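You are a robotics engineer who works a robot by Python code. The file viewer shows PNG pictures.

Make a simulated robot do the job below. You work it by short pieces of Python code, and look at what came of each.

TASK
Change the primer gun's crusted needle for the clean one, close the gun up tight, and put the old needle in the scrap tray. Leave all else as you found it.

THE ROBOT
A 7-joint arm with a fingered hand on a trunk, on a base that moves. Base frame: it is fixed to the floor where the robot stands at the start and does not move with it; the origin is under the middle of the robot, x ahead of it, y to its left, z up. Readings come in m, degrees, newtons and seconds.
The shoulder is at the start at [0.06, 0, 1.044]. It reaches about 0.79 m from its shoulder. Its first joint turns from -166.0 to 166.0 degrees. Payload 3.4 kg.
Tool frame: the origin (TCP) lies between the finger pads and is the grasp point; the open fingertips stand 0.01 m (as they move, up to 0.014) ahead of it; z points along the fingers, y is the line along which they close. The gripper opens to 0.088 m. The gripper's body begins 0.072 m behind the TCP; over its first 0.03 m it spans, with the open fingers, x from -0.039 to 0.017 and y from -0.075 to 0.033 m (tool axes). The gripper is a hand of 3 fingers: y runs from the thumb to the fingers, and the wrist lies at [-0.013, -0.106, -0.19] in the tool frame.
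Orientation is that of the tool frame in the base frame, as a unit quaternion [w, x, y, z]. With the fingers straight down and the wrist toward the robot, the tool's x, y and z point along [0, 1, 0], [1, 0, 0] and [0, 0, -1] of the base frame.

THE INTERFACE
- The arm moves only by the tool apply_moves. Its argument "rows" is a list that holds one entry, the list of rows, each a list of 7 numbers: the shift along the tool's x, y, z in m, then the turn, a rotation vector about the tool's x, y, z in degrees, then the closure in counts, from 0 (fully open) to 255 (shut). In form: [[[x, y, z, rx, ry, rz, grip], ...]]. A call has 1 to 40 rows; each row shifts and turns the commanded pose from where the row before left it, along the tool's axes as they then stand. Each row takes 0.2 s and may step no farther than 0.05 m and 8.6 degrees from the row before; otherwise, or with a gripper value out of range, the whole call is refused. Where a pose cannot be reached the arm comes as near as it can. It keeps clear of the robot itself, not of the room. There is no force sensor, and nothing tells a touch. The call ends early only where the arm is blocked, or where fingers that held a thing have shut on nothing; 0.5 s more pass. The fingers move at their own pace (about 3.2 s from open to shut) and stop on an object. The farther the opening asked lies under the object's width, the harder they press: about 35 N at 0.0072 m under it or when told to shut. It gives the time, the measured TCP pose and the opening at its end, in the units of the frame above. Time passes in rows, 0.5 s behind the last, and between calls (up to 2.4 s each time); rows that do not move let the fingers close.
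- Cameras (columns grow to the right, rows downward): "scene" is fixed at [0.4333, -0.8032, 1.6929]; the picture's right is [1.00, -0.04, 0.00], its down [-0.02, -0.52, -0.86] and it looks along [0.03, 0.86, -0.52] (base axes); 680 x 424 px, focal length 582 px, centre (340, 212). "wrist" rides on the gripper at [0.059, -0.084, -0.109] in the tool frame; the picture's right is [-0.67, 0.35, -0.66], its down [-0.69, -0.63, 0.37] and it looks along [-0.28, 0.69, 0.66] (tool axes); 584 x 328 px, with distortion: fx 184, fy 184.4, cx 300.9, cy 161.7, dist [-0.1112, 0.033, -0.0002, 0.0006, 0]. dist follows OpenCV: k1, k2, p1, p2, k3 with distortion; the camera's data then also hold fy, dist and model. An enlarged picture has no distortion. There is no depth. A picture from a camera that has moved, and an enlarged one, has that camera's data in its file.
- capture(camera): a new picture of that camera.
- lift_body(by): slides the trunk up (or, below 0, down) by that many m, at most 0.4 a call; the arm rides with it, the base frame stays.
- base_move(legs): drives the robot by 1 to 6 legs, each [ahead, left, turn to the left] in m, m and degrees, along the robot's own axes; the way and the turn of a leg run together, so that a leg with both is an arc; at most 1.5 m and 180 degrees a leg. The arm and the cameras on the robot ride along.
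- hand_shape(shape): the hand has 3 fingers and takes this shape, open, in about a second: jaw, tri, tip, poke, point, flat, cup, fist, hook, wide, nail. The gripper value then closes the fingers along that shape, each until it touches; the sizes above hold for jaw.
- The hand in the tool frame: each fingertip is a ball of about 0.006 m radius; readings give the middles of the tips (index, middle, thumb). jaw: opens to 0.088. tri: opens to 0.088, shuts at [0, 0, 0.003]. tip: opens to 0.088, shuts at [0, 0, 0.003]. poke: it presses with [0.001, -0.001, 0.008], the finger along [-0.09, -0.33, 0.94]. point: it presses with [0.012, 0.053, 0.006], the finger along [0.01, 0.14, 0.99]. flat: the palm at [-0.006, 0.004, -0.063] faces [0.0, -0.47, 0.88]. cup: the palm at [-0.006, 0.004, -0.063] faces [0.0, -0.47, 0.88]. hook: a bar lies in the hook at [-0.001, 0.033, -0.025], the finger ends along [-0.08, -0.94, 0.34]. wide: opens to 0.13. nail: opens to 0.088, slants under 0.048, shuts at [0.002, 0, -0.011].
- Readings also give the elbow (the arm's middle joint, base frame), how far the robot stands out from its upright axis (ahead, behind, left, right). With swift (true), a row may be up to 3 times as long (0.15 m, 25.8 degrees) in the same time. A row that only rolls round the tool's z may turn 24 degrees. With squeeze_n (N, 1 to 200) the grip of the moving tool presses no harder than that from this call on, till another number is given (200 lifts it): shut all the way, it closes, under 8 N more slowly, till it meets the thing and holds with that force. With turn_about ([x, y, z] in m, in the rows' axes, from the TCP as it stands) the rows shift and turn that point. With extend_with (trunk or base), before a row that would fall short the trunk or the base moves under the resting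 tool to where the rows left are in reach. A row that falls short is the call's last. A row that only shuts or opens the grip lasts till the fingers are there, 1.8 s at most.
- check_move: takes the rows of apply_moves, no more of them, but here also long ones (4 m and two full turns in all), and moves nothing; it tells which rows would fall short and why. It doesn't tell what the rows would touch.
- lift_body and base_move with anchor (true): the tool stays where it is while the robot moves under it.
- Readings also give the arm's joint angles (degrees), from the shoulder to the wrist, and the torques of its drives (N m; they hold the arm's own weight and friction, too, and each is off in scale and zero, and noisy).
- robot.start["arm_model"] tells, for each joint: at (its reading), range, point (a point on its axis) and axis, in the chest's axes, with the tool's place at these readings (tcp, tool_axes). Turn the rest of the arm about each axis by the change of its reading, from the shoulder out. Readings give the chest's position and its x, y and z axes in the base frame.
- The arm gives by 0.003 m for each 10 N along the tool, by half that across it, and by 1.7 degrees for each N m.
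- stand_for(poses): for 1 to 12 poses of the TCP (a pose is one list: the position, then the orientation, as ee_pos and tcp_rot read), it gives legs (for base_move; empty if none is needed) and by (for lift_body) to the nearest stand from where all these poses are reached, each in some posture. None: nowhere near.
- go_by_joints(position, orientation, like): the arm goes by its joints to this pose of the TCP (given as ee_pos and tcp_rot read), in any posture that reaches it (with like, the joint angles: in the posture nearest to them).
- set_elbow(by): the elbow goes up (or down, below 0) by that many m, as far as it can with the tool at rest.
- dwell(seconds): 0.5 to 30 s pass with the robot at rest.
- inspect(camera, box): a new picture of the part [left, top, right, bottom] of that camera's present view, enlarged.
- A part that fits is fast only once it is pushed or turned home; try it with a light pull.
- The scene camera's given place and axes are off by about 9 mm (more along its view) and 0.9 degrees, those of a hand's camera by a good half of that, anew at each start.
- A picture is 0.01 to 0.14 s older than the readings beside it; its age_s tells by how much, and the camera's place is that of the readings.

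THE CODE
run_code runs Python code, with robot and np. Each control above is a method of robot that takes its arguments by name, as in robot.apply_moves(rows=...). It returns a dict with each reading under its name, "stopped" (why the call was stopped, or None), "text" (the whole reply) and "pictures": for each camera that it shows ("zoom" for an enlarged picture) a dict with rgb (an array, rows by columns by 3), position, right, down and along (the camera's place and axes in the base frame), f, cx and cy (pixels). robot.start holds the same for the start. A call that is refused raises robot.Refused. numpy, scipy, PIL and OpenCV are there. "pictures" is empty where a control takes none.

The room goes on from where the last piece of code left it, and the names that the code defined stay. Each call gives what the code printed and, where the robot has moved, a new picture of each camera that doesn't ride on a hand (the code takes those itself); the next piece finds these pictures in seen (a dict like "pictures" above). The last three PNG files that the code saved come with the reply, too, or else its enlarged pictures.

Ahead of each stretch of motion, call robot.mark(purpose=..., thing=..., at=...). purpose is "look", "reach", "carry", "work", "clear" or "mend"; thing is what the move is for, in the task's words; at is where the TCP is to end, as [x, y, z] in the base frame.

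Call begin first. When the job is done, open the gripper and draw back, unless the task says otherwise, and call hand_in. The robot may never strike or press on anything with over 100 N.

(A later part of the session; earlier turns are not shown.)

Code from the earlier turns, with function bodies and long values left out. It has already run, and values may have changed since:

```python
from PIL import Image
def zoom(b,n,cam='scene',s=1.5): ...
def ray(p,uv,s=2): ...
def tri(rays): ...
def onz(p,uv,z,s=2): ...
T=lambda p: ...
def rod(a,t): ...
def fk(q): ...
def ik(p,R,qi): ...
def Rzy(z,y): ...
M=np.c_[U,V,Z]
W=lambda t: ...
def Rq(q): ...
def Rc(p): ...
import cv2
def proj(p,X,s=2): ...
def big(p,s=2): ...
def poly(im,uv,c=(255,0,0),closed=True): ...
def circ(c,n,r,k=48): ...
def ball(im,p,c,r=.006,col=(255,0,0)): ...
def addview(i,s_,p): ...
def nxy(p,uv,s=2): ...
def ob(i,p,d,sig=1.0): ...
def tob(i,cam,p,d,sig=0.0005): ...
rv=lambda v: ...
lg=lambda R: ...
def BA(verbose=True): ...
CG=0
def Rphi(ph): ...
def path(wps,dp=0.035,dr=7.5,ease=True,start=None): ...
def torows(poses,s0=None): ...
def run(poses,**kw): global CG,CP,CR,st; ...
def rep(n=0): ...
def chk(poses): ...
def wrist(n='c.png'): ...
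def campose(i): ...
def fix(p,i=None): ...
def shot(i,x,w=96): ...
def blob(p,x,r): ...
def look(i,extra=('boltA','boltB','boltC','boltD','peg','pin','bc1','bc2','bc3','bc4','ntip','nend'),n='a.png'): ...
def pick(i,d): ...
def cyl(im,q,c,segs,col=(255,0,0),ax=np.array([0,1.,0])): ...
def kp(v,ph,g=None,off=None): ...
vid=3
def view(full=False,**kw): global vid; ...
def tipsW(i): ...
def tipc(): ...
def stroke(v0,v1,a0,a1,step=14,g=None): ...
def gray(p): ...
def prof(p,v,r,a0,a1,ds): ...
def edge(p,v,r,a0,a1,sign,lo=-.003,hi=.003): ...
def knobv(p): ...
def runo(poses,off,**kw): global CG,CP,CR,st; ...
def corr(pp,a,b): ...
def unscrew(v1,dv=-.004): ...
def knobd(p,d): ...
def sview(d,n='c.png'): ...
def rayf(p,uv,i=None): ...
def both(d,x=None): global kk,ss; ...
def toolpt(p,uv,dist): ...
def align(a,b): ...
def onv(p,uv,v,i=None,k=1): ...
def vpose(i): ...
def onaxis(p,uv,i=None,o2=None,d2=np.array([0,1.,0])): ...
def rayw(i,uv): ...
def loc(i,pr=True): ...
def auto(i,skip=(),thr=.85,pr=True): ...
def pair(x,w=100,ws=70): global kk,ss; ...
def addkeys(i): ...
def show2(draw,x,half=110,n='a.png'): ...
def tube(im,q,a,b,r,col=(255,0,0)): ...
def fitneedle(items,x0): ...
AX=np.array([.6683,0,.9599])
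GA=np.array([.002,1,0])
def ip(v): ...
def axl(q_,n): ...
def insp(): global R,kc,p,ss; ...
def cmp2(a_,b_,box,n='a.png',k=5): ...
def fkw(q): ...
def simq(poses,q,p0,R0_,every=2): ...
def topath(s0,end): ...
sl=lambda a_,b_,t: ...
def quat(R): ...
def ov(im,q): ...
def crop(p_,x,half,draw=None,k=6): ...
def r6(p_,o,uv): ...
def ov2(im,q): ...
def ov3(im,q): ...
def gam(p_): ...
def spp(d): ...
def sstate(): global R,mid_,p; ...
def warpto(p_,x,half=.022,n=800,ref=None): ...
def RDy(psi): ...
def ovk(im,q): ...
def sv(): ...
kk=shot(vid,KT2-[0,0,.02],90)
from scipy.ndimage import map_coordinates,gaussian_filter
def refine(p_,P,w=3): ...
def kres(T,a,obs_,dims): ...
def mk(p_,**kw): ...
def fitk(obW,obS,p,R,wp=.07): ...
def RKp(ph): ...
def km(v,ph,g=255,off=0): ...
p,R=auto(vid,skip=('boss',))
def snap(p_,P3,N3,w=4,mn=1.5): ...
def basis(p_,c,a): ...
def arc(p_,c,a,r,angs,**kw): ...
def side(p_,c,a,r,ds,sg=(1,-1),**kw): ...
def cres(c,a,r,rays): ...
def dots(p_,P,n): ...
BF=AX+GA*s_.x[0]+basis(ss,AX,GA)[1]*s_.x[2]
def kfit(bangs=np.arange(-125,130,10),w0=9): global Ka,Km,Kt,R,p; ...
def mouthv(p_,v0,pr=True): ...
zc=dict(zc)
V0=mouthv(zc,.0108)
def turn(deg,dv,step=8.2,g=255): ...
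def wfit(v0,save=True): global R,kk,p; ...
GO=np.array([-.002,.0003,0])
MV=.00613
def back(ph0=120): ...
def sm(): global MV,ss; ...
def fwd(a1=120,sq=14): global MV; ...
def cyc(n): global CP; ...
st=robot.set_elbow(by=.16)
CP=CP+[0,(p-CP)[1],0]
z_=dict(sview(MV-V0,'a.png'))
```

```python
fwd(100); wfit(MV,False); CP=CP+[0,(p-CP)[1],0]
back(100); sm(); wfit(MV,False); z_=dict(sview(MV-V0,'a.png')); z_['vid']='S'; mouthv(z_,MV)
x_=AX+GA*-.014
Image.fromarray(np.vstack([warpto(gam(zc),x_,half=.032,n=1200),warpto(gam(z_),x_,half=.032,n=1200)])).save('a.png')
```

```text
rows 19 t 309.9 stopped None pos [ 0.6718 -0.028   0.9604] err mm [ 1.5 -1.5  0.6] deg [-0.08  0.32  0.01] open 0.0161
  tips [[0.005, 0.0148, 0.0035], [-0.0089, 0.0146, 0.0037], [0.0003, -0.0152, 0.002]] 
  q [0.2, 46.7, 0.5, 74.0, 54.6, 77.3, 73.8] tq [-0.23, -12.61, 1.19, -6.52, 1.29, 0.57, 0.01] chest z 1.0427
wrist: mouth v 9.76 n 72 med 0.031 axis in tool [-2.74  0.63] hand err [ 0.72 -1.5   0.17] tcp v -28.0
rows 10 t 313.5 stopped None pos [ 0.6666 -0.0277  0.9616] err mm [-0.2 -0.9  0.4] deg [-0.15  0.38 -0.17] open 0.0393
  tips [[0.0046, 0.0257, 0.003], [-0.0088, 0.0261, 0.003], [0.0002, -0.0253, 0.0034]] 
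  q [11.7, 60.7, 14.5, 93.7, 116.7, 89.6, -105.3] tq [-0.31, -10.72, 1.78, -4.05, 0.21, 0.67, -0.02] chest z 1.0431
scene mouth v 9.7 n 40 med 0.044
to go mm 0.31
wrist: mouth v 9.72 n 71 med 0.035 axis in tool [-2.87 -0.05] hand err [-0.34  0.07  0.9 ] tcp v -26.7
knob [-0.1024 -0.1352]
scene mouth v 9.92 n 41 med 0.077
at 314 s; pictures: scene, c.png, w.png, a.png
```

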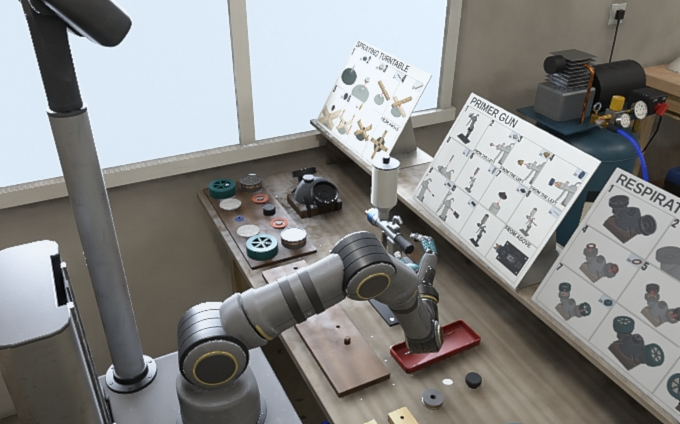

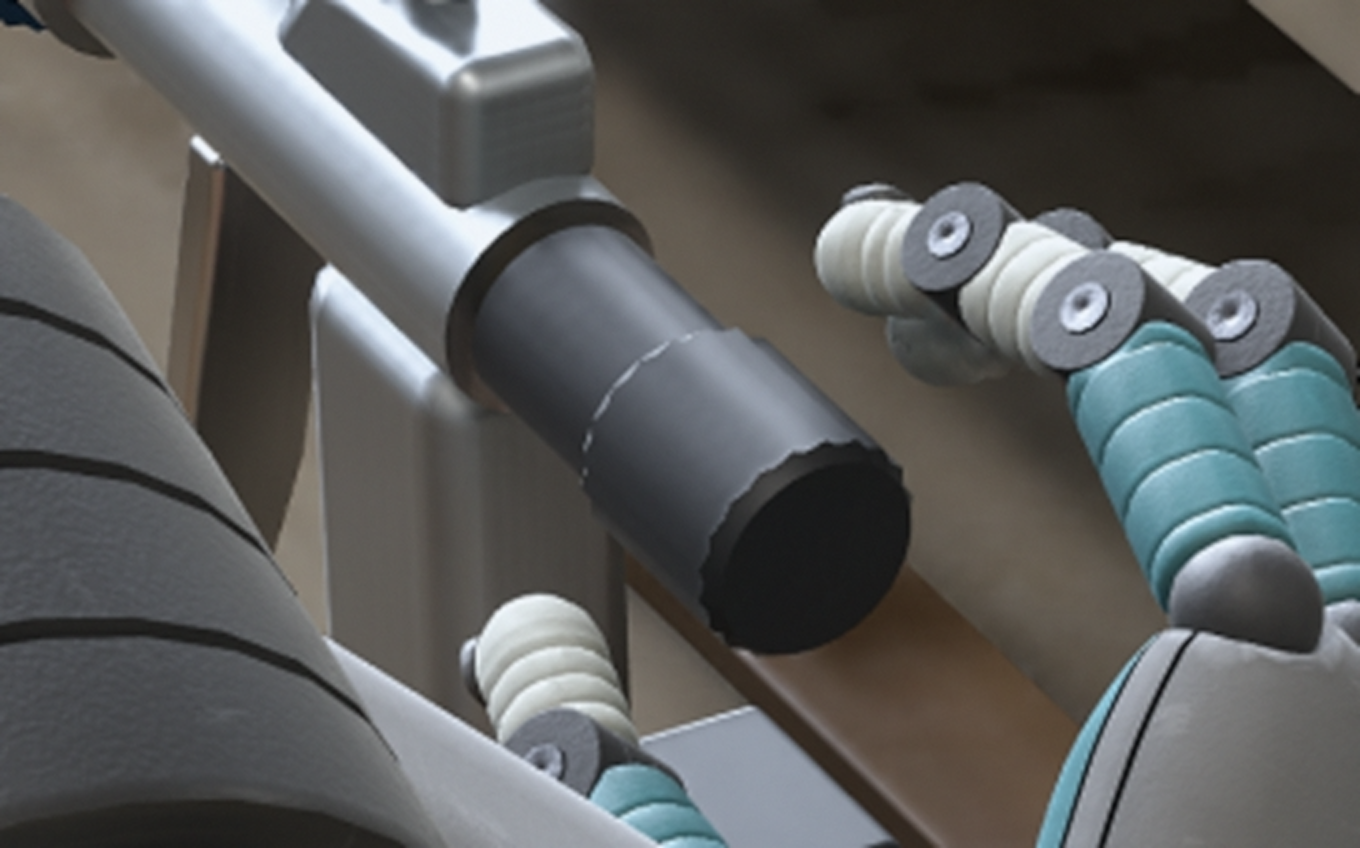

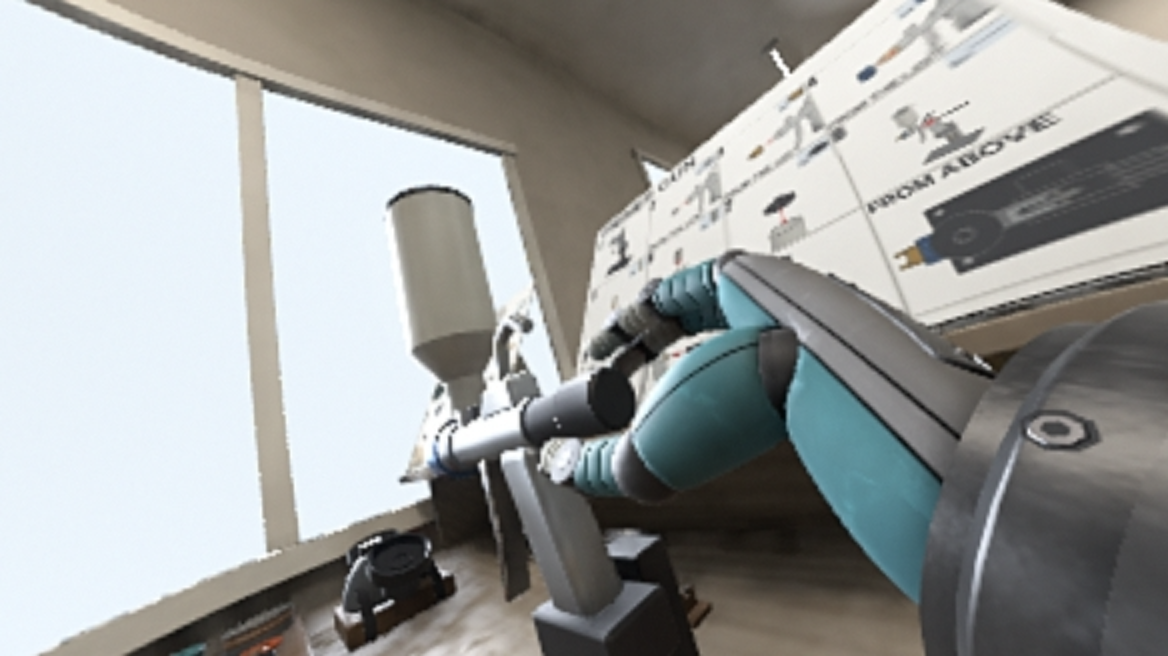

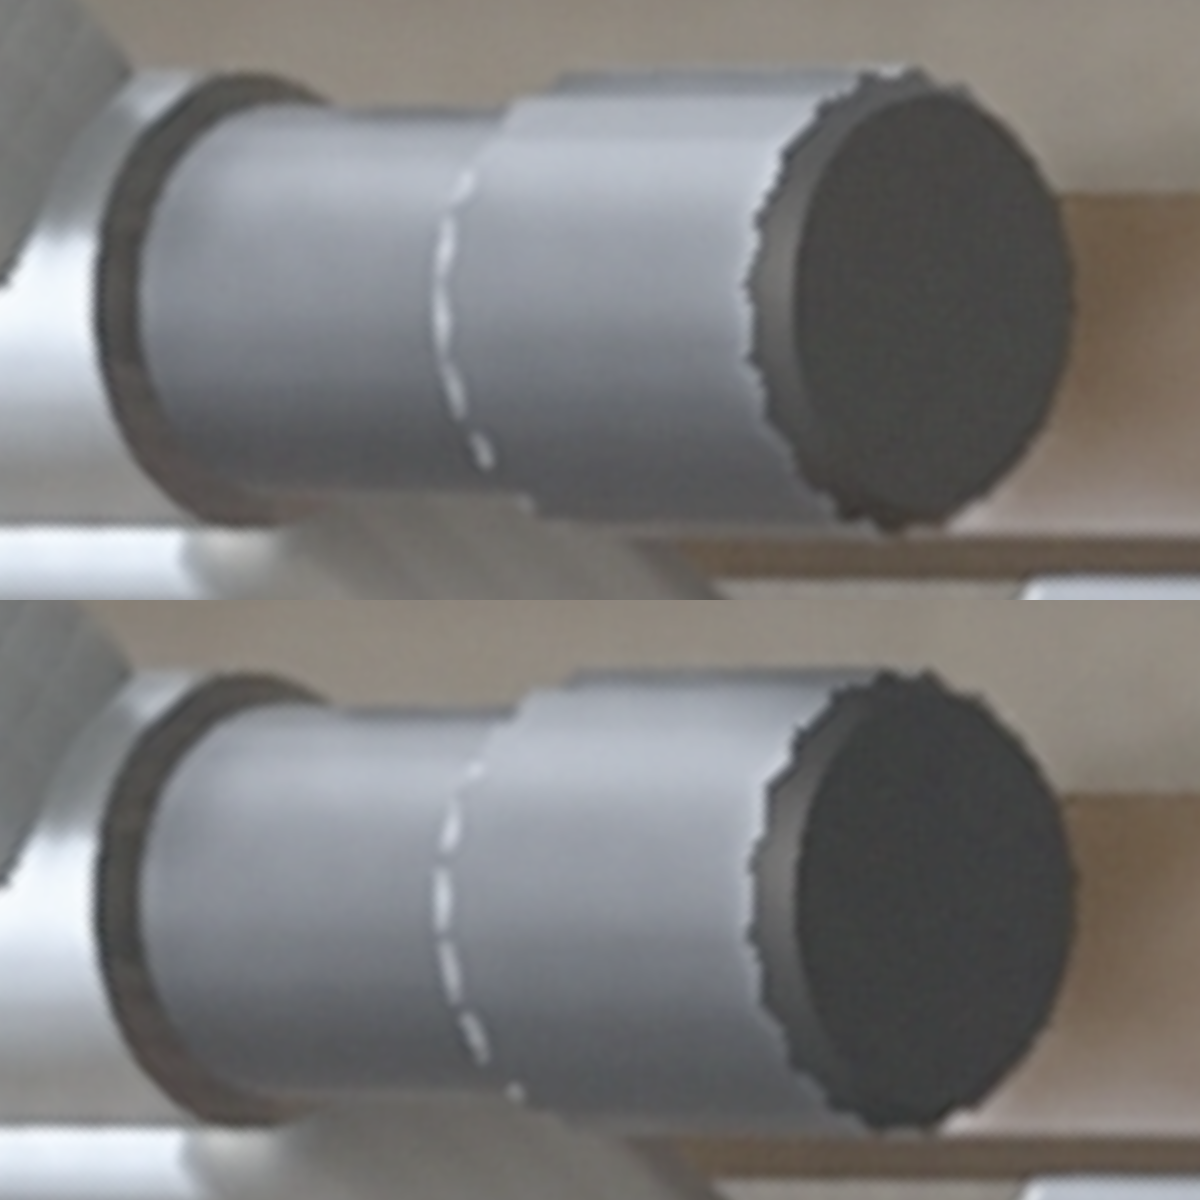

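```python
def teeth(p_,c,n=None,angs=(-20,75)):
    q=fix(p_); e1,e2=basis(p_,c,GA); a0=np.degrees(np.arctan2(-e1[2],e1[0])); th=np.radians(np.arange(*angs,.5)); t=np.arange(-.0012,.0016,.00004)
    P=c+GA*(.0015+t)[:,None,None]+.0122*(np.cos(th)[:,None]*e1+np.sin(th)[:,None]*e2)[None]
    uv=proj(q,P,1).astype(np.float32); im=cv2.remap(gam(p_)['rgb'],uv[...,0],uv[...,1],cv2.INTER_CUBIC); g=gaussian_filter(im.mean(2),(2,1.5))
    e=t[np.gradient(g,axis=0).argmax(0)]*1000; A=th+np.radians(a0); res={}
    for N in ([n] if n else range(12,25)):
        B=np.c_[np.cos(N*A),np.sin(N*A),np.ones_like(A),th,th**2]; x=np.linalg.lstsq(B,e,rcond=None)[0]; res[N]=(round(np.hypot(*x[:2]),3),round(np.degrees(np.arctan2(x[1],x[0]))/N%(360/N),1))
    return res
def wt(n=None):
    v=wfit(MV); p0,_=vpose(vid); return teeth(kk,BF-(p-p0)+GA*(v-BF[1]-.048),n)
print(wt())
print('orig',teeth(zc,BF+GA*(V0-BF[1]-.048),None,(-50,55))); print('now',teeth(z_,BF+GA*(V0-.0001-BF[1]-.048),None,(-50,55)))
```

```text
wrist: mouth v 9.74 n 70 med 0.032 axis in tool [-2.86 -0.07] hand err [-0.32  0.11  0.9 ] tcp v -26.7
{12: (np.float64(0.05), np.float64(24.3)), 13: (np.float64(0.046), np.float64(18.3)), 14: (np.float64(0.104), np.float64(8.6)), 15: (np.float64(0.137), np.float64(22.5)), 16: (np.float64(0.106), np.float64(12.7)), 17: (np.float64(0.076), np.float64(7.5)), 18: (np.float64(0.188), np.float64(1.4)), 19: (np.float64(0.335), np.float64(12.8)), 20: (np.float64(0.417), np.float64(4.9)), 21: (np.float64(0.399), np.float64(14.9)), 22: (np.float64(0.301), np.float64(7.7)), 23: (np.float64(0.162), np.float64(1.6)), 24: (np.float64(0.1), np.float64(12.9))}
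orig {12: (np.float64(0.061), np.float64(25.4)), 13: (np.float64(0.03), np.float64(11.2)), 14: (np.float64(0.047), np.float64(19.6)), 15: (np.float64(0.088), np.float64(8.4)), 16: (np.float64(0.082), np.float64(21.7)), 17: (np.float64(0.017), np.float64(11.7)), 18: (np.float64(0.101), np.float64(15.3)), 19: (np.float64(0.216), np.float64(7.4)), 20: (np.float64(0.283), np.float64(0.4)), 21: (np.float64(0.274), np.float64(11.4)), 22: (np.float64(0.19), np.float64(4.7)), 23: (np.float64(0.077), np.float64(13.7)), 24: (np.float64(0.045), np.float64(3.1))}
now {12: (np.float64(0.039), np.float64(1.7)), 13: (np.float64(0.028), np.float64(15.9)), 14: (np.float64(0.054), np.float64(0.9)), 15: (np.float64(0.097), np.float64(15.1)), 16: (np.float64(0.096), np.float64(5.8)), 17: (np.float64(0.019), np.float64(18.2)), 18: (np.float64(0.111), np.float64(0.8)), 19: (np.float64(0.258), np.float64(12.9)), 20: (np.float64(0.339), np.float64(5.8)), 21: (np.float64(0.313), np.float64(16.4)), 22: (np.float64(0.205), np.float64(9.8)), 23: (np.float64(0.047), np.float64(3.8)), 24: (np.float64(0.083), np.float64(5.8))}
at 314 s; pictures: w.png, b.png
```

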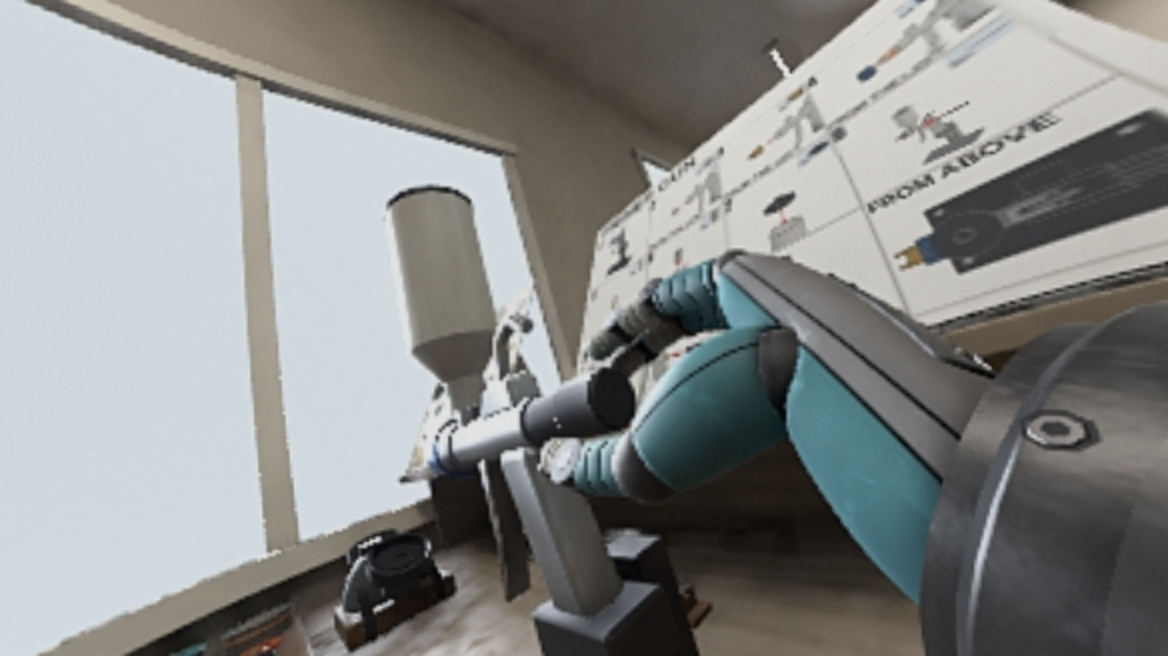

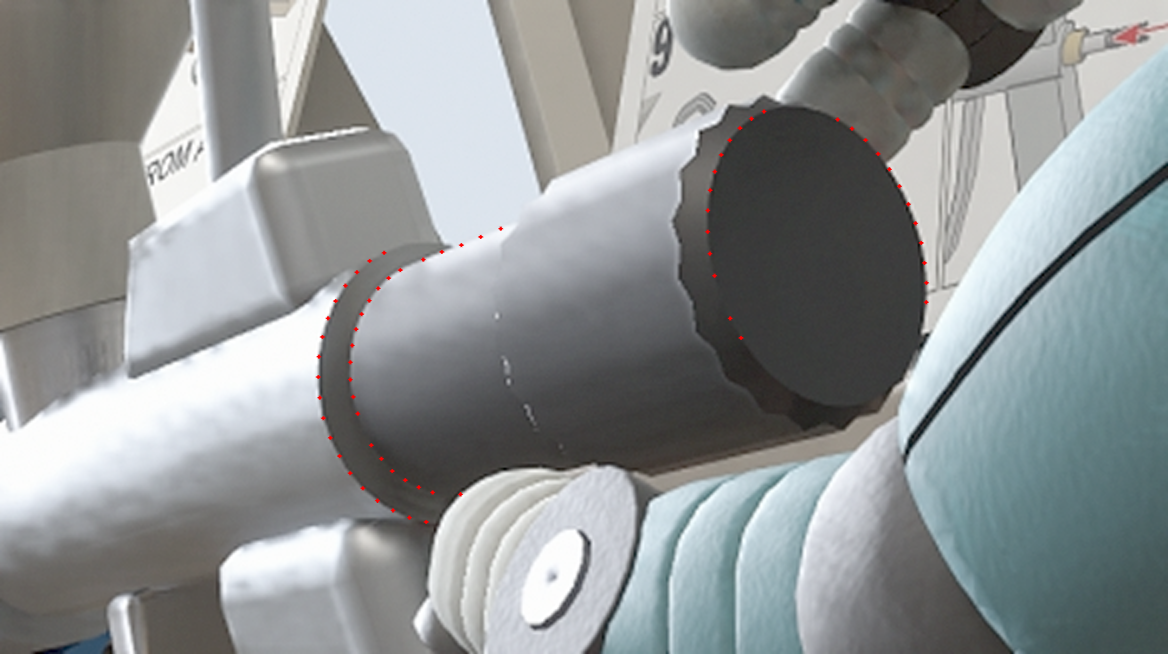

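```python
CP=CP+(p-CP)*[1,0,.8]; VT=CP[1]
runo([kp(VT,-40,160),kp(VT,-40,255),kp(VT,-40,255)]+stroke(VT,VT,-40,-16,6,255),GO,squeeze_n=30); PH=-16
print(wt(20))
```

```text
rows 8 t 317.0 stopped None pos [ 0.667  -0.0267  0.9628] err mm [-0.4  0.1  1.1] deg [0.1  0.03 0.08] open 0.0131
  tips [[0.0057, 0.0129, 0.0026], [-0.0097, 0.0134, 0.0032], [-0.0012, -0.0138, 0.0016]] 
  q [13.1, 51.4, 15.5, 103.9, 119.6, 76.0, -87.2] tq [0.95, -9.47, 0.42, -3.95, 0.59, -0.15, -0.01] chest z 1.0431
wrist: mouth v 9.76 n 72 med 0.028 axis in tool [-2.78  0.4 ] hand err [-0.37  0.61  0.71] tcp v -26.2
{20: (np.float64(0.412), np.float64(6.3))}
at 317 s; pictures: scene, w.png, b.png
```

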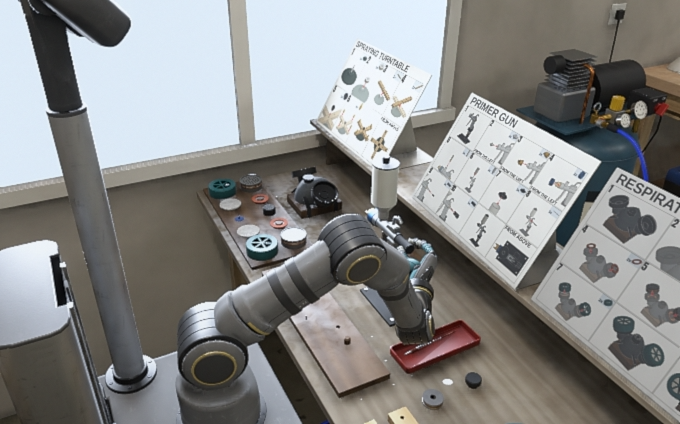

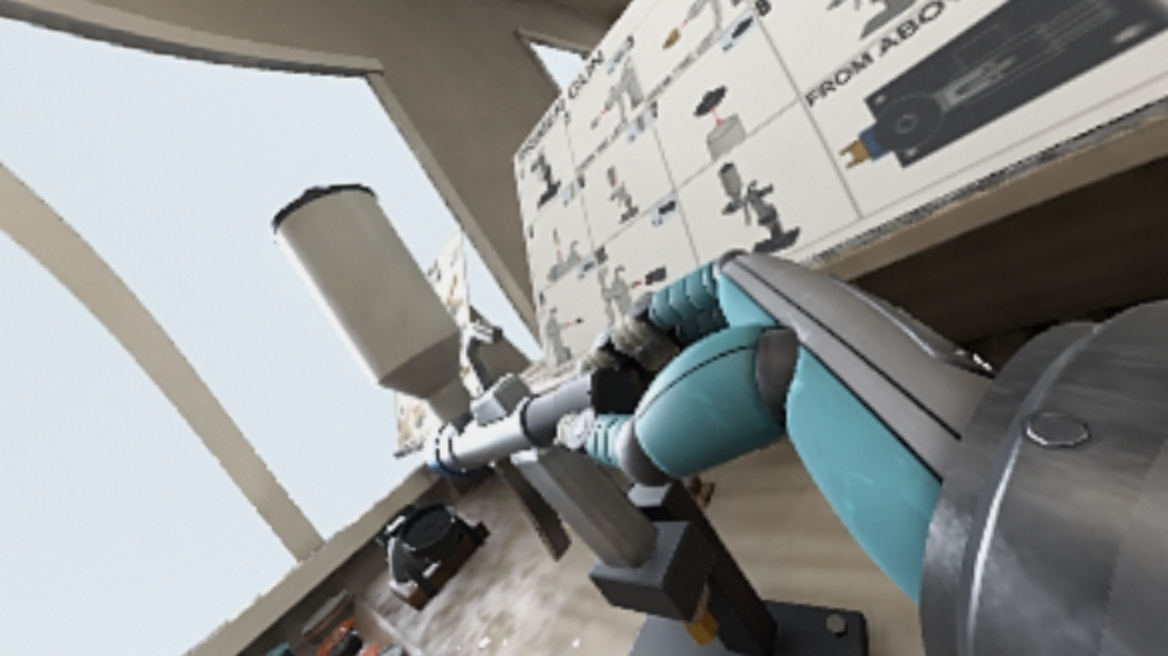

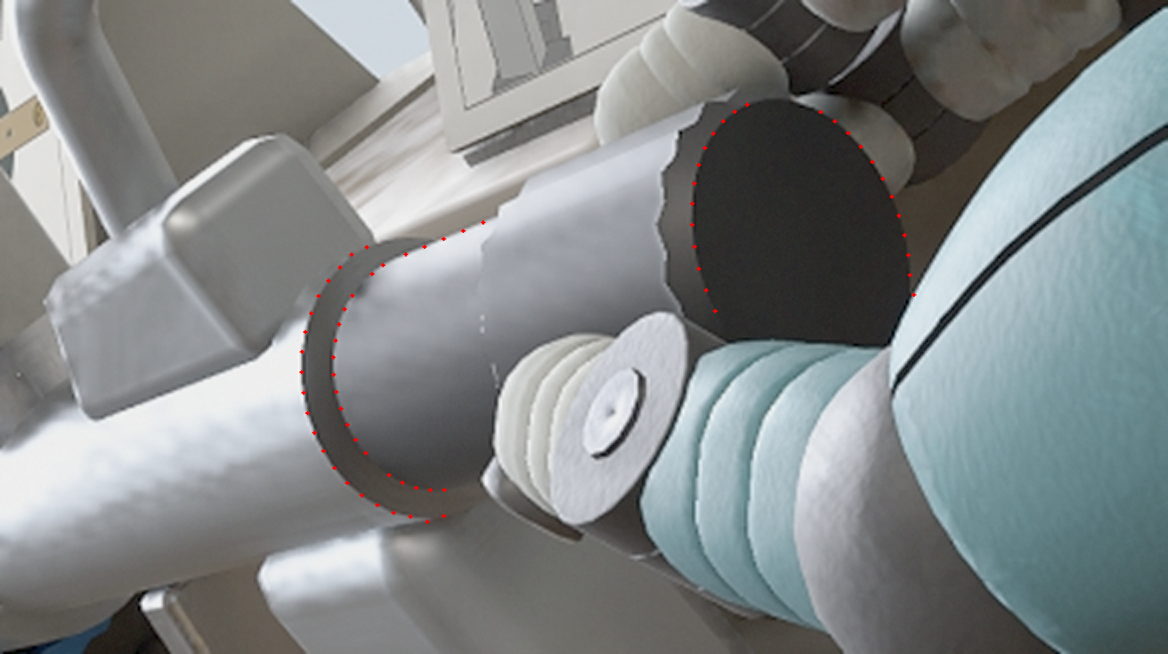

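```python
phs=6.3; tot=19.4
def stp(d=10,**kw):
    global PH,phs,tot
    runo(stroke(VT,VT,PH,PH+d,5,255),GO,**kw); PH+=d; a,f=wt(20)[20]; dd=(f-phs+4)%18-4; phs=f; tot+=dd; print('>>> hand',PH,'knob step',round(dd,1),'total',round(tot,1),'amp',a); return dd
for i in range(3):
    if stp()<6.5: break
```

```text
rows 3 t 318.0 stopped None pos [ 0.6673 -0.0264  0.9639] err mm [-0.5  0.4  2. ] deg [ 0.08 -0.12 -0.09] open 0.0134
  tips [[0.0034, 0.0119, 0.0024], [-0.0102, 0.0145, 0.0029], [-0.0018, -0.0155, 0.002]] 
  q [13.4, 47.4, 15.7, 106.8, 119.6, 69.7, -78.1] tq [0.56, -8.89, 0.21, -2.9, 0.3, -0.42, 0.01] chest z 1.044
wrist: mouth v 9.8 n 72 med 0.031 axis in tool [-3.52  0.16] hand err [-0.09  1.13  1.51] tcp v -25.7
>>> hand -6 knob step 6.2 total 25.6 amp 0.341
at 318 s; pictures: scene, w.png, b.png
```

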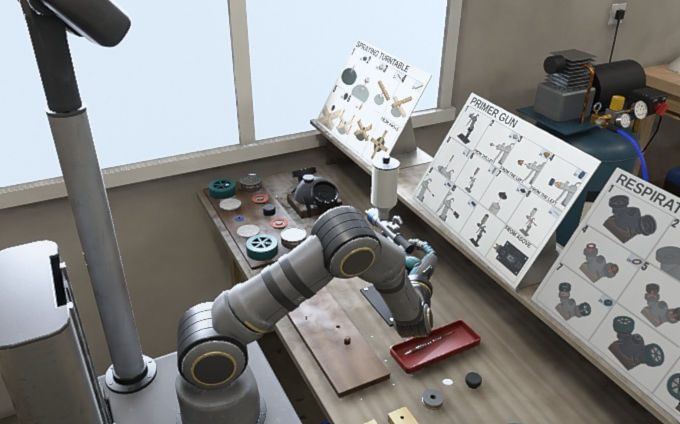

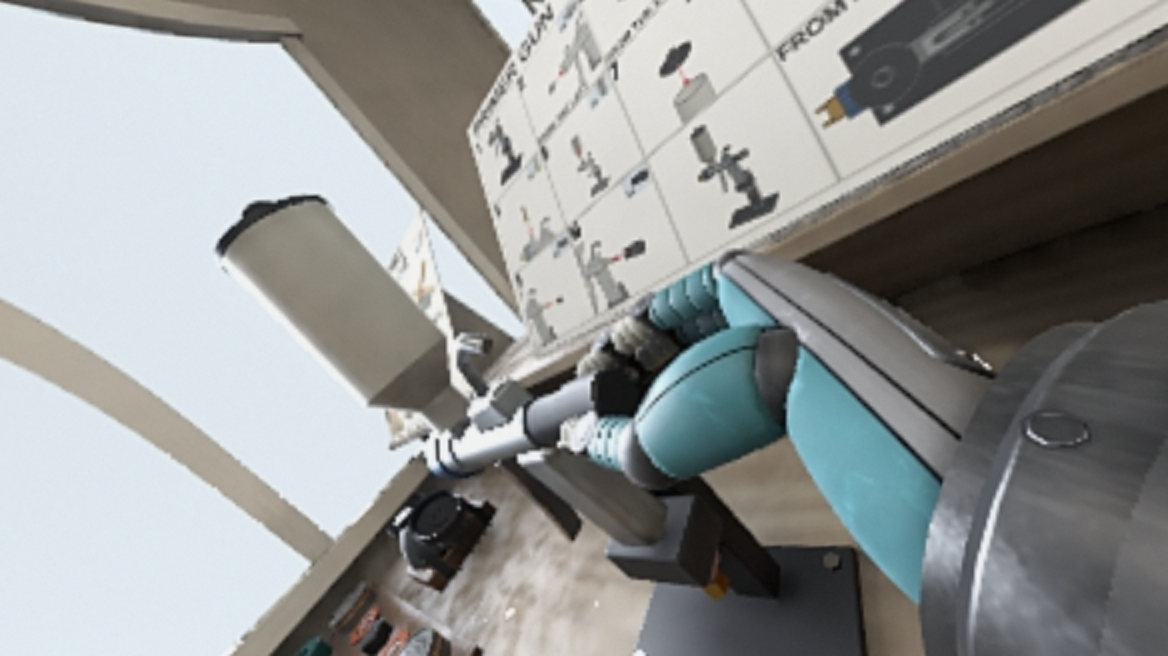

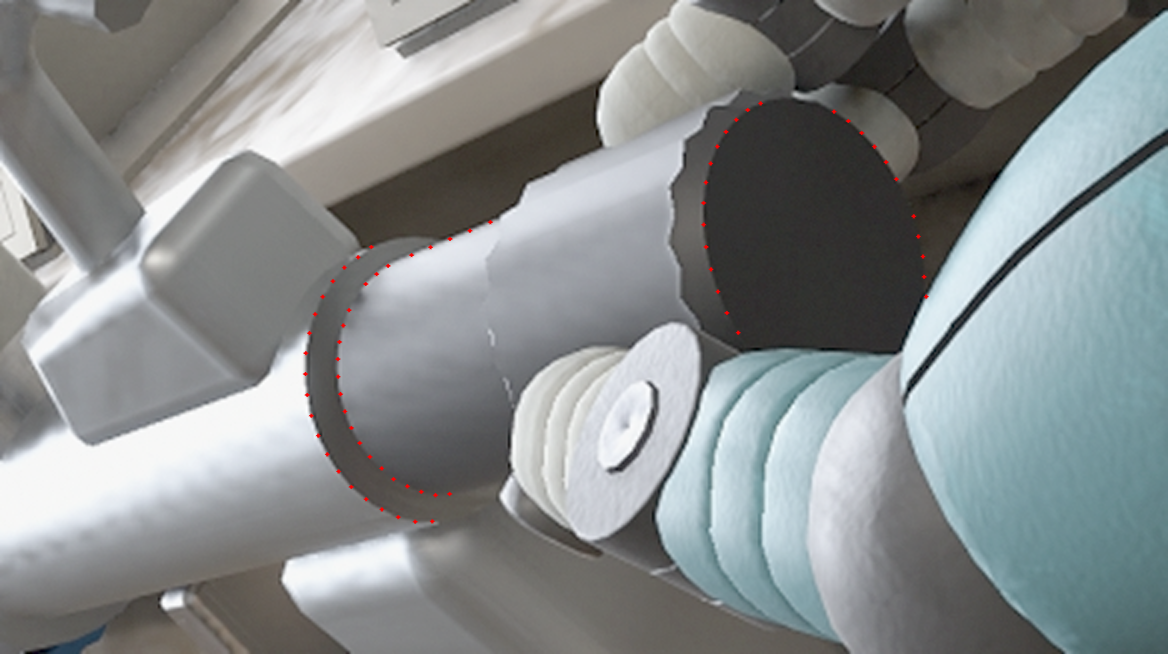

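```python
CP=CP+(p-CP)*[.7,0,.8]; stp()
```

```text
rows 3 t 319.4 stopped None pos [ 0.668  -0.026   0.9632] err mm [-0.1  0.8  1.3] deg [ 0.18 -0.23 -0.05] open 0.0128
  tips [[0.0058, 0.0119, 0.0035], [-0.0084, 0.0147, 0.0032], [-0.002, -0.0138, 0.0021]] 
  q [13.4, 43.8, 15.7, 108.7, 118.0, 63.5, -67.8] tq [0.87, -8.49, -0.53, -2.82, 0.17, -0.45, 0.02] chest z 1.0439
wrist: mouth v 9.81 n 74 med 0.028 axis in tool [-2.98  0.48] hand err [-0.19  0.88  0.97] tcp v -25.9
>>> hand 4 knob step 7.2 total 32.8 amp 0.362
at 319 s; pictures: scene, w.png, b.png
```

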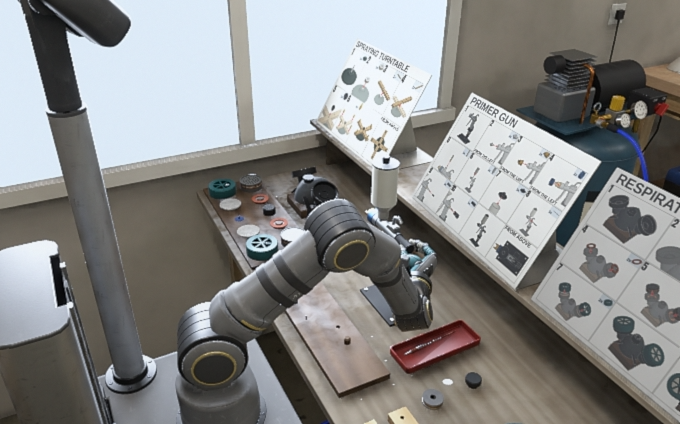

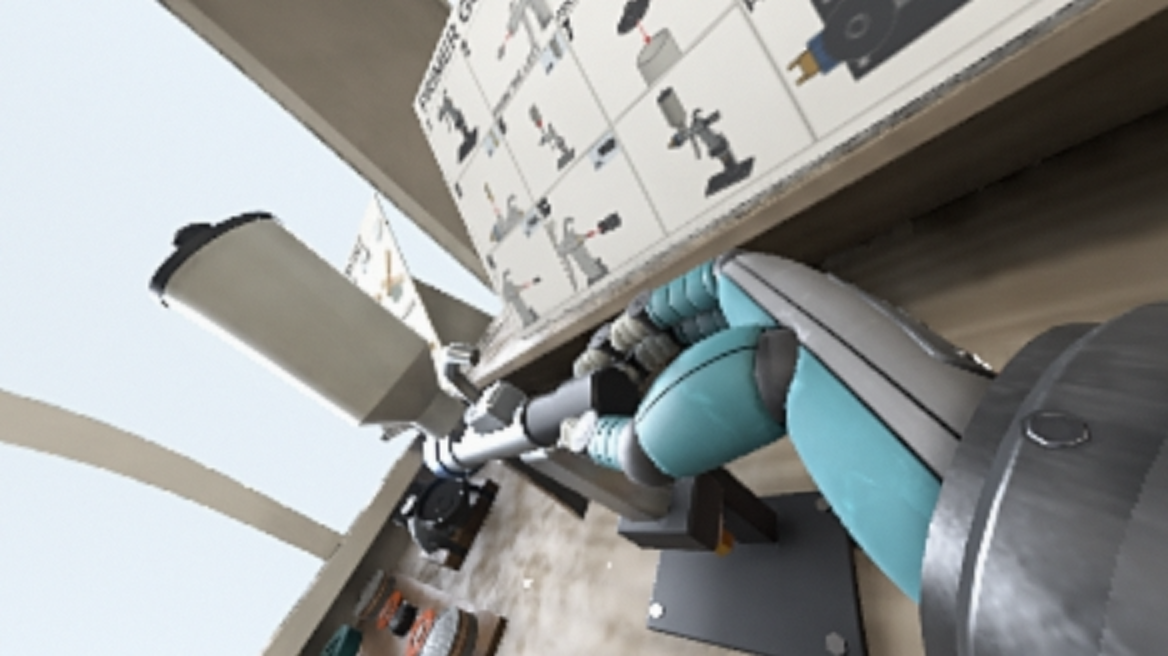

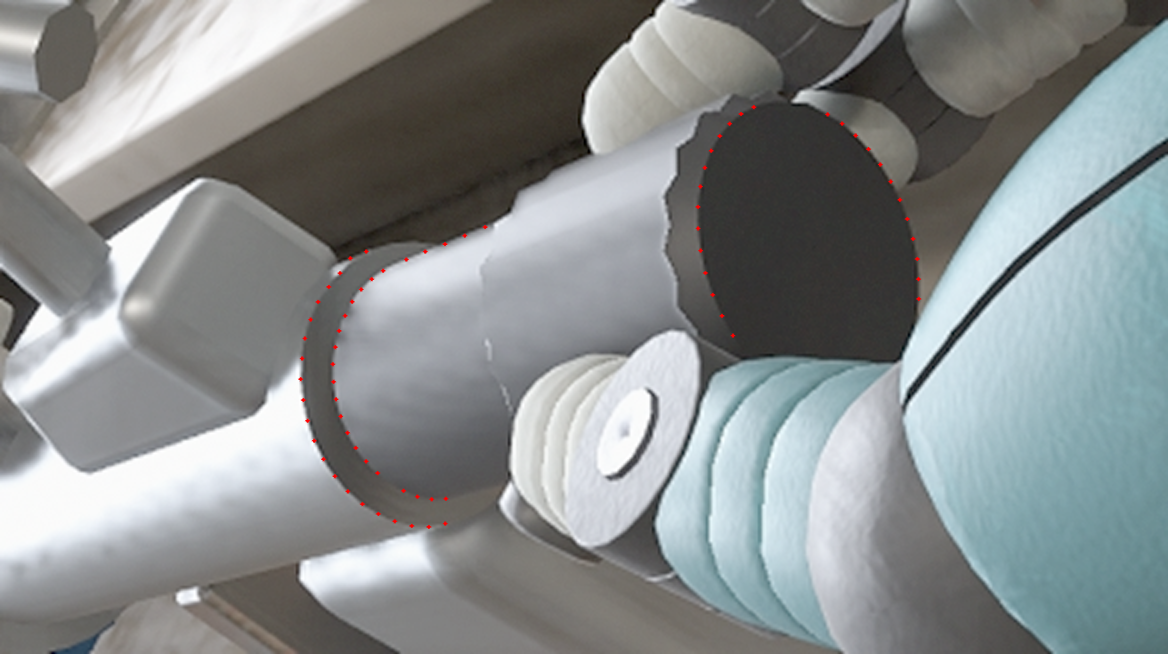

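```python
for i in range(3):
    CP=CP+(p-CP)*[.5,0,.5]
    if stp()<4.5 or st['opening']<.010: break
```

```text
rows 3 t 320.5 stopped None pos [ 0.6687 -0.026   0.9626] err mm [0.2 0.8 0.7] deg [ 0.19 -0.47 -0.03] open 0.0131
  tips [[0.0084, 0.0127, 0.0023], [-0.0105, 0.0129, 0.0023], [-0.002, -0.0138, 0.0021]] 
  q [13.2, 40.8, 15.7, 109.4, 114.6, 57.7, -56.2] tq [1.17, -7.36, -0.77, -1.69, -0.13, -1.09, 0.04] chest z 1.044
wrist: mouth v 9.84 n 74 med 0.025 axis in tool [-1.87  0.81] hand err [-0.61  1.02 -0.02] tcp v -25.8
>>> hand 14 knob step 5.6 total 38.4 amp 0.407
rows 3 t 321.7 stopped None pos [ 0.6697 -0.0265  0.9619] err mm [0.8 0.3 0.1] deg [ 0.   -0.62 -0.08] open 0.0126
  tips [[0.0065, 0.0119, 0.0033], [-0.0105, 0.0129, 0.0023], [-0.0019, -0.0154, 0.0022]] 
  q [12.9, 38.4, 15.4, 108.7, 108.5, 52.4, -41.9] tq [1.65, -7.17, -1.22, -2.41, 0.02, -1.42, 0.11] chest z 1.044
wrist: mouth v 9.84 n 74 med 0.036 axis in tool [-2.45  0.23] hand err [0.15 1.01 0.37] tcp v -25.8
>>> hand 24 knob step 6.3 total 44.7 amp 0.401
rows 3 t 322.9 stopped None pos [ 0.6711 -0.0253  0.9637] err mm [1.9 1.4 2. ] deg [ 0.11 -0.72 -0.04] open 0.0118
  tips [[0.0055, 0.0104, 0.0019], [-0.0081, 0.0142, 0.0027], [-0.0045, -0.015, 0.0028]] 
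  q [12.0, 36.4, 14.6, 107.0, 100.2, 48.6, -25.4] tq [0.66, -5.7, -1.26, -0.63, -0.91, -1.53, 0.15] chest z 1.044
wrist: mouth v 9.87 n 74 med 0.033 axis in tool [-3.85 -0.29] hand err [1.42 0.83 1.22] tcp v -26.0
>>> hand 34 knob step -0.1 total 44.6 amp 0.417
at 323 s; pictures: scene, w.png, b.png
```

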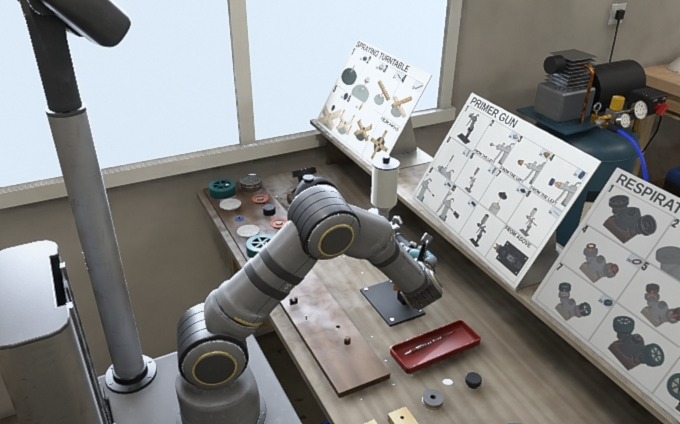

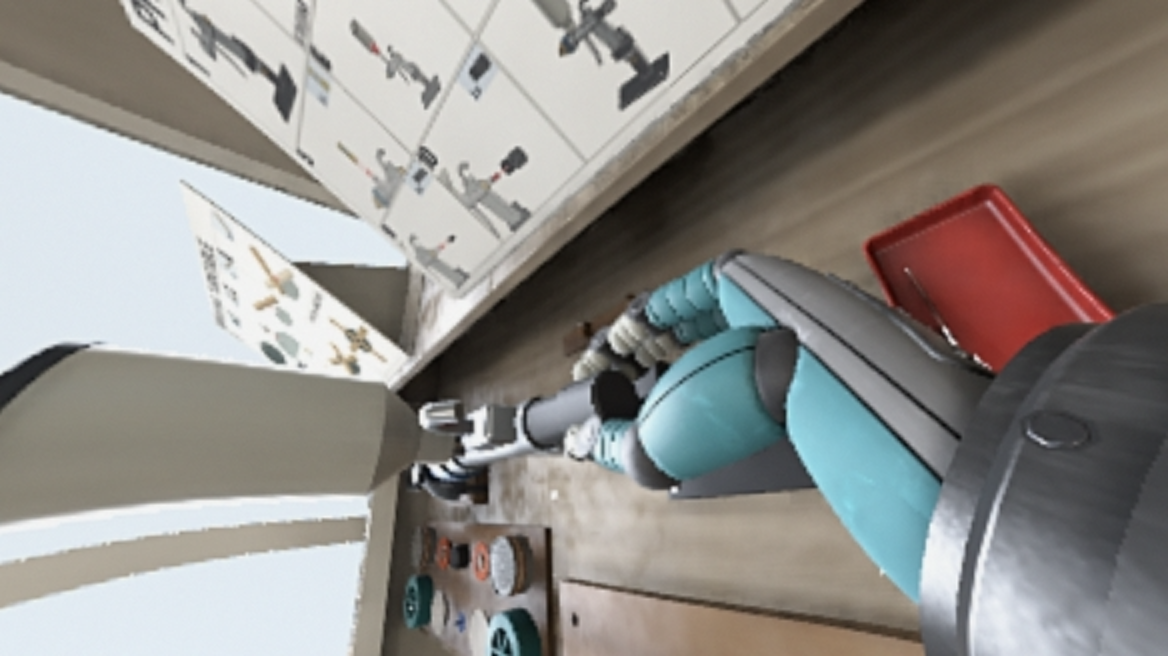

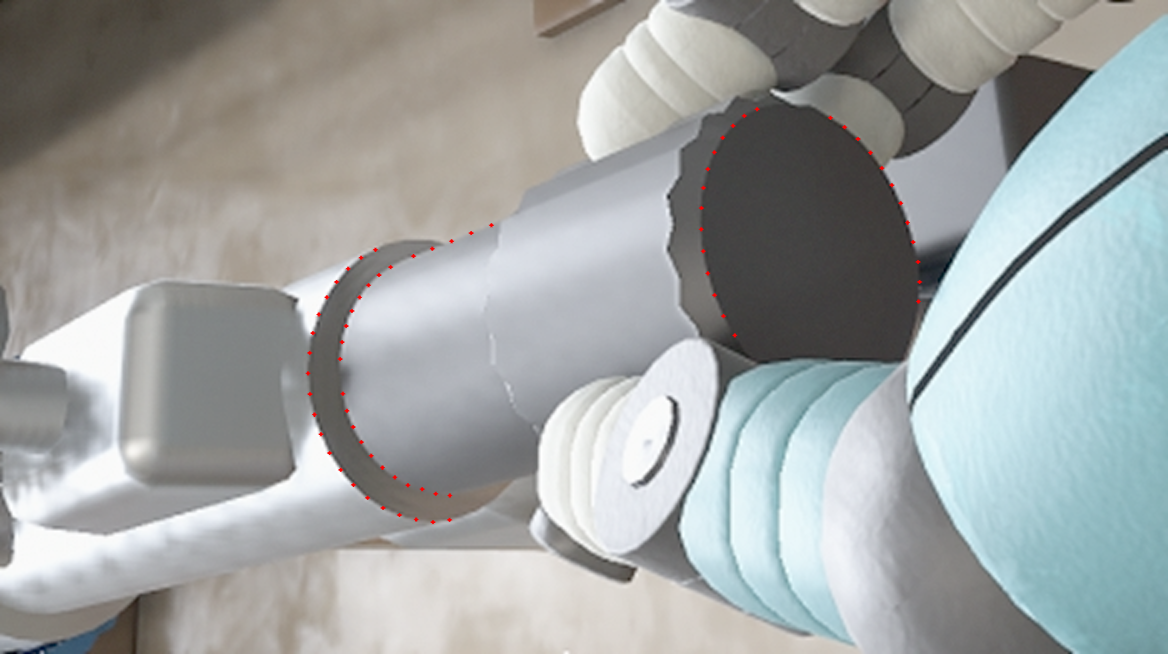

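```python
CP=CP+(p-CP)*[.8,0,.8]; stp(7,squeeze_n=35)
```

```text
rows 3 t 324.6 stopped stopped in row 3: the held thing left the tool; the commanded pose is now the measured one pos [ 0.6793 -0.0275  0.9609] err mm [ 9.9 -0.7 -0.7] deg [-0.05 -0.16 -0.76] open 0.0042
  tips [[0.0022, 0.003, 0.0016], [-0.009, 0.0099, 0.0042], [0.0121, 0.0121, -0.0061]] 
  q [10.7, 36.2, 13.4, 104.1, 93.2, 46.5, -11.8] tq [-0.8, -7.97, 0.61, -0.36, -1.39, 0.96, -0.25] chest z 1.0435
wrist: mouth v 9.93 n 67 med 0.023 axis in tool [-7.22 -7.67] hand err [ 9.34  1.22 -1.28] tcp v -25.6
>>> hand 41 knob step -0.2 total 44.4 amp 0.417
at 325 s; pictures: scene, w.png, b.png
```

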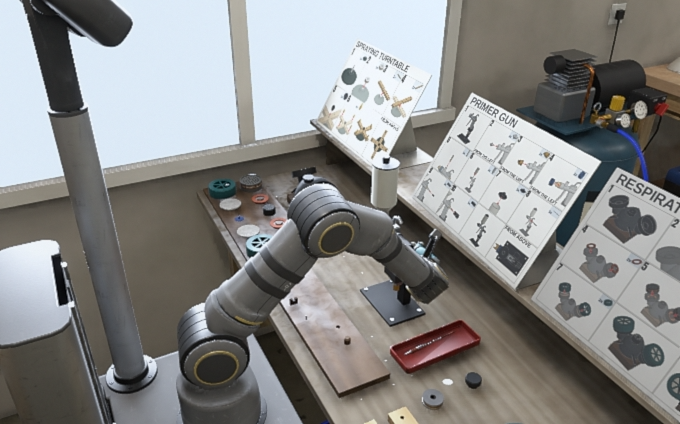

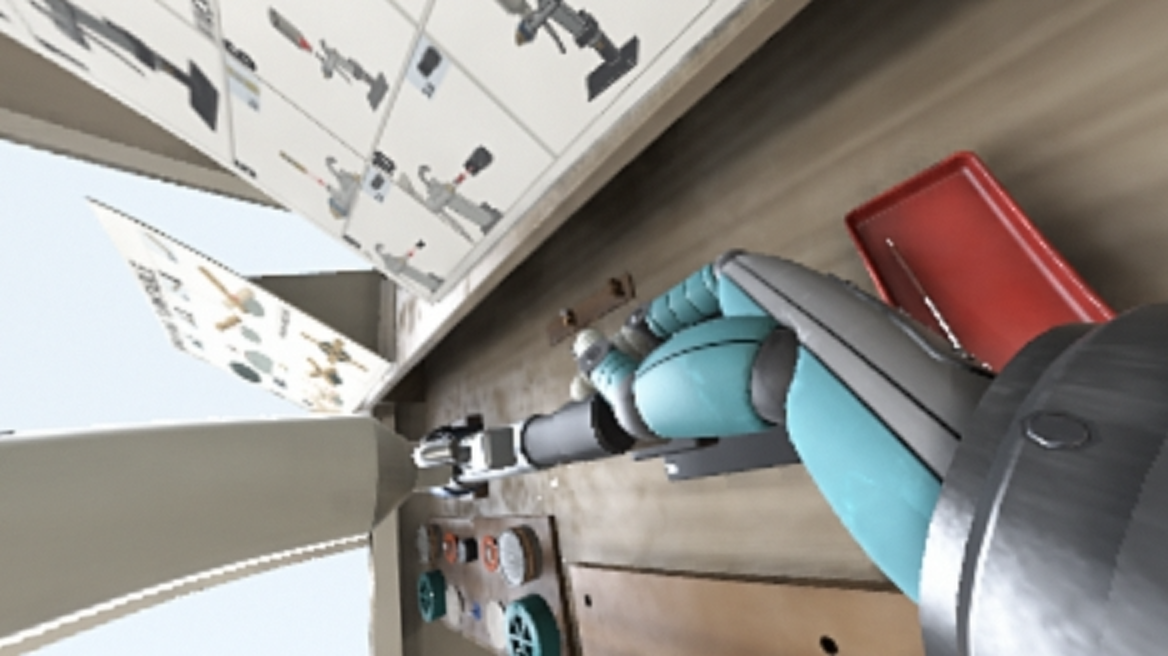

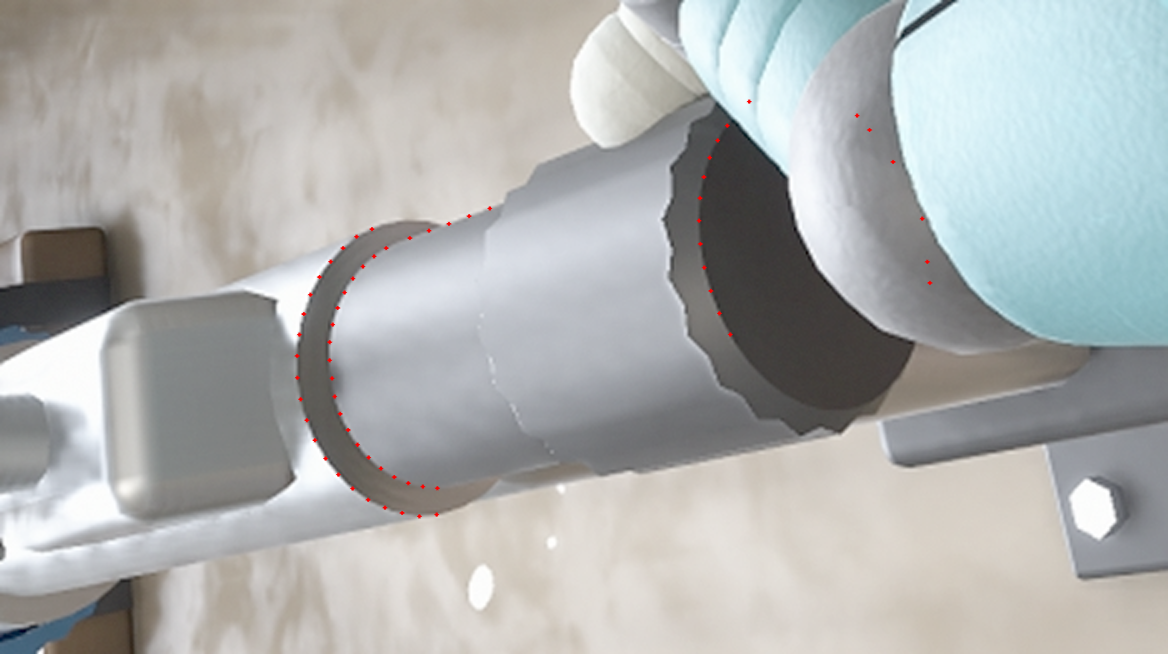

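```python
CP,CR=p.copy(),R.copy()
e_=kp(-.115,-25,90)
robot.mark(purpose='clear',thing='rear knob of the primer gun',at=W(e_[0]).tolist())
a1=[(CP+CR@np.array(d),CR,g) for d,g in (([.003,.002,-.002],250),([.008,.004,-.009],245),([.011,.005,-.020],240),([.012,.005,-.032],225))]
ps_=a1+path([e_],start=a1[-1],ease=True); simq(ps_,np.array(st['joint angles']),CP,CR,3)
run(ps_,squeeze_n=10)
z_=dict(sview(0,'b.png')); z_['vid']='S'; mouthv(z_,V0); print(teeth(z_,BF+GA*(V0-BF[1]-.048),20,(-50,55)))
Image.fromarray(np.vstack([warpto(gam(zc),x_,half=.032,n=1200),warpto(gam(z_),x_,half=.032,n=1200)])).save('a.png')
```

```text
0 [ 10.  37.  13. 103.  93.  46. -11.]
3 [ 13.  37.  11. 101.  88.  50.  -8.]
6 [ 18.  40.  14. 106. 103.  56. -39.]
9 [ 22.  46.  14. 105. 109.  70. -68.]
12 [ 24.  55.  14. 100. 108.  84. -87.]
13 [ 24.  56.  14.  99. 108.  85. -89.]
rows 14 t 328.0 stopped None pos [ 0.665  -0.1159  0.9632] err mm [-2.2 -0.9  1.6] deg [ 0.24  0.   -0.06] open 0.0558
  tips [[0.005, 0.0337, 0.0034], [-0.0096, 0.0333, 0.003], [0.0002, -0.0352, 0.0022]] 
  q [25.0, 55.6, 14.7, 98.9, 107.4, 85.4, -89.0] tq [0.47, -10.34, 1.62, -3.87, 0.22, 0.7, -0.03] chest z 1.0443
knob [ 0.0146 -0.0389]
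scene mouth v 9.97 n 40 med 0.105
{20: (np.float64(0.23), np.float64(14.0))}
at 328 s; pictures: scene, b.png, a.png
```

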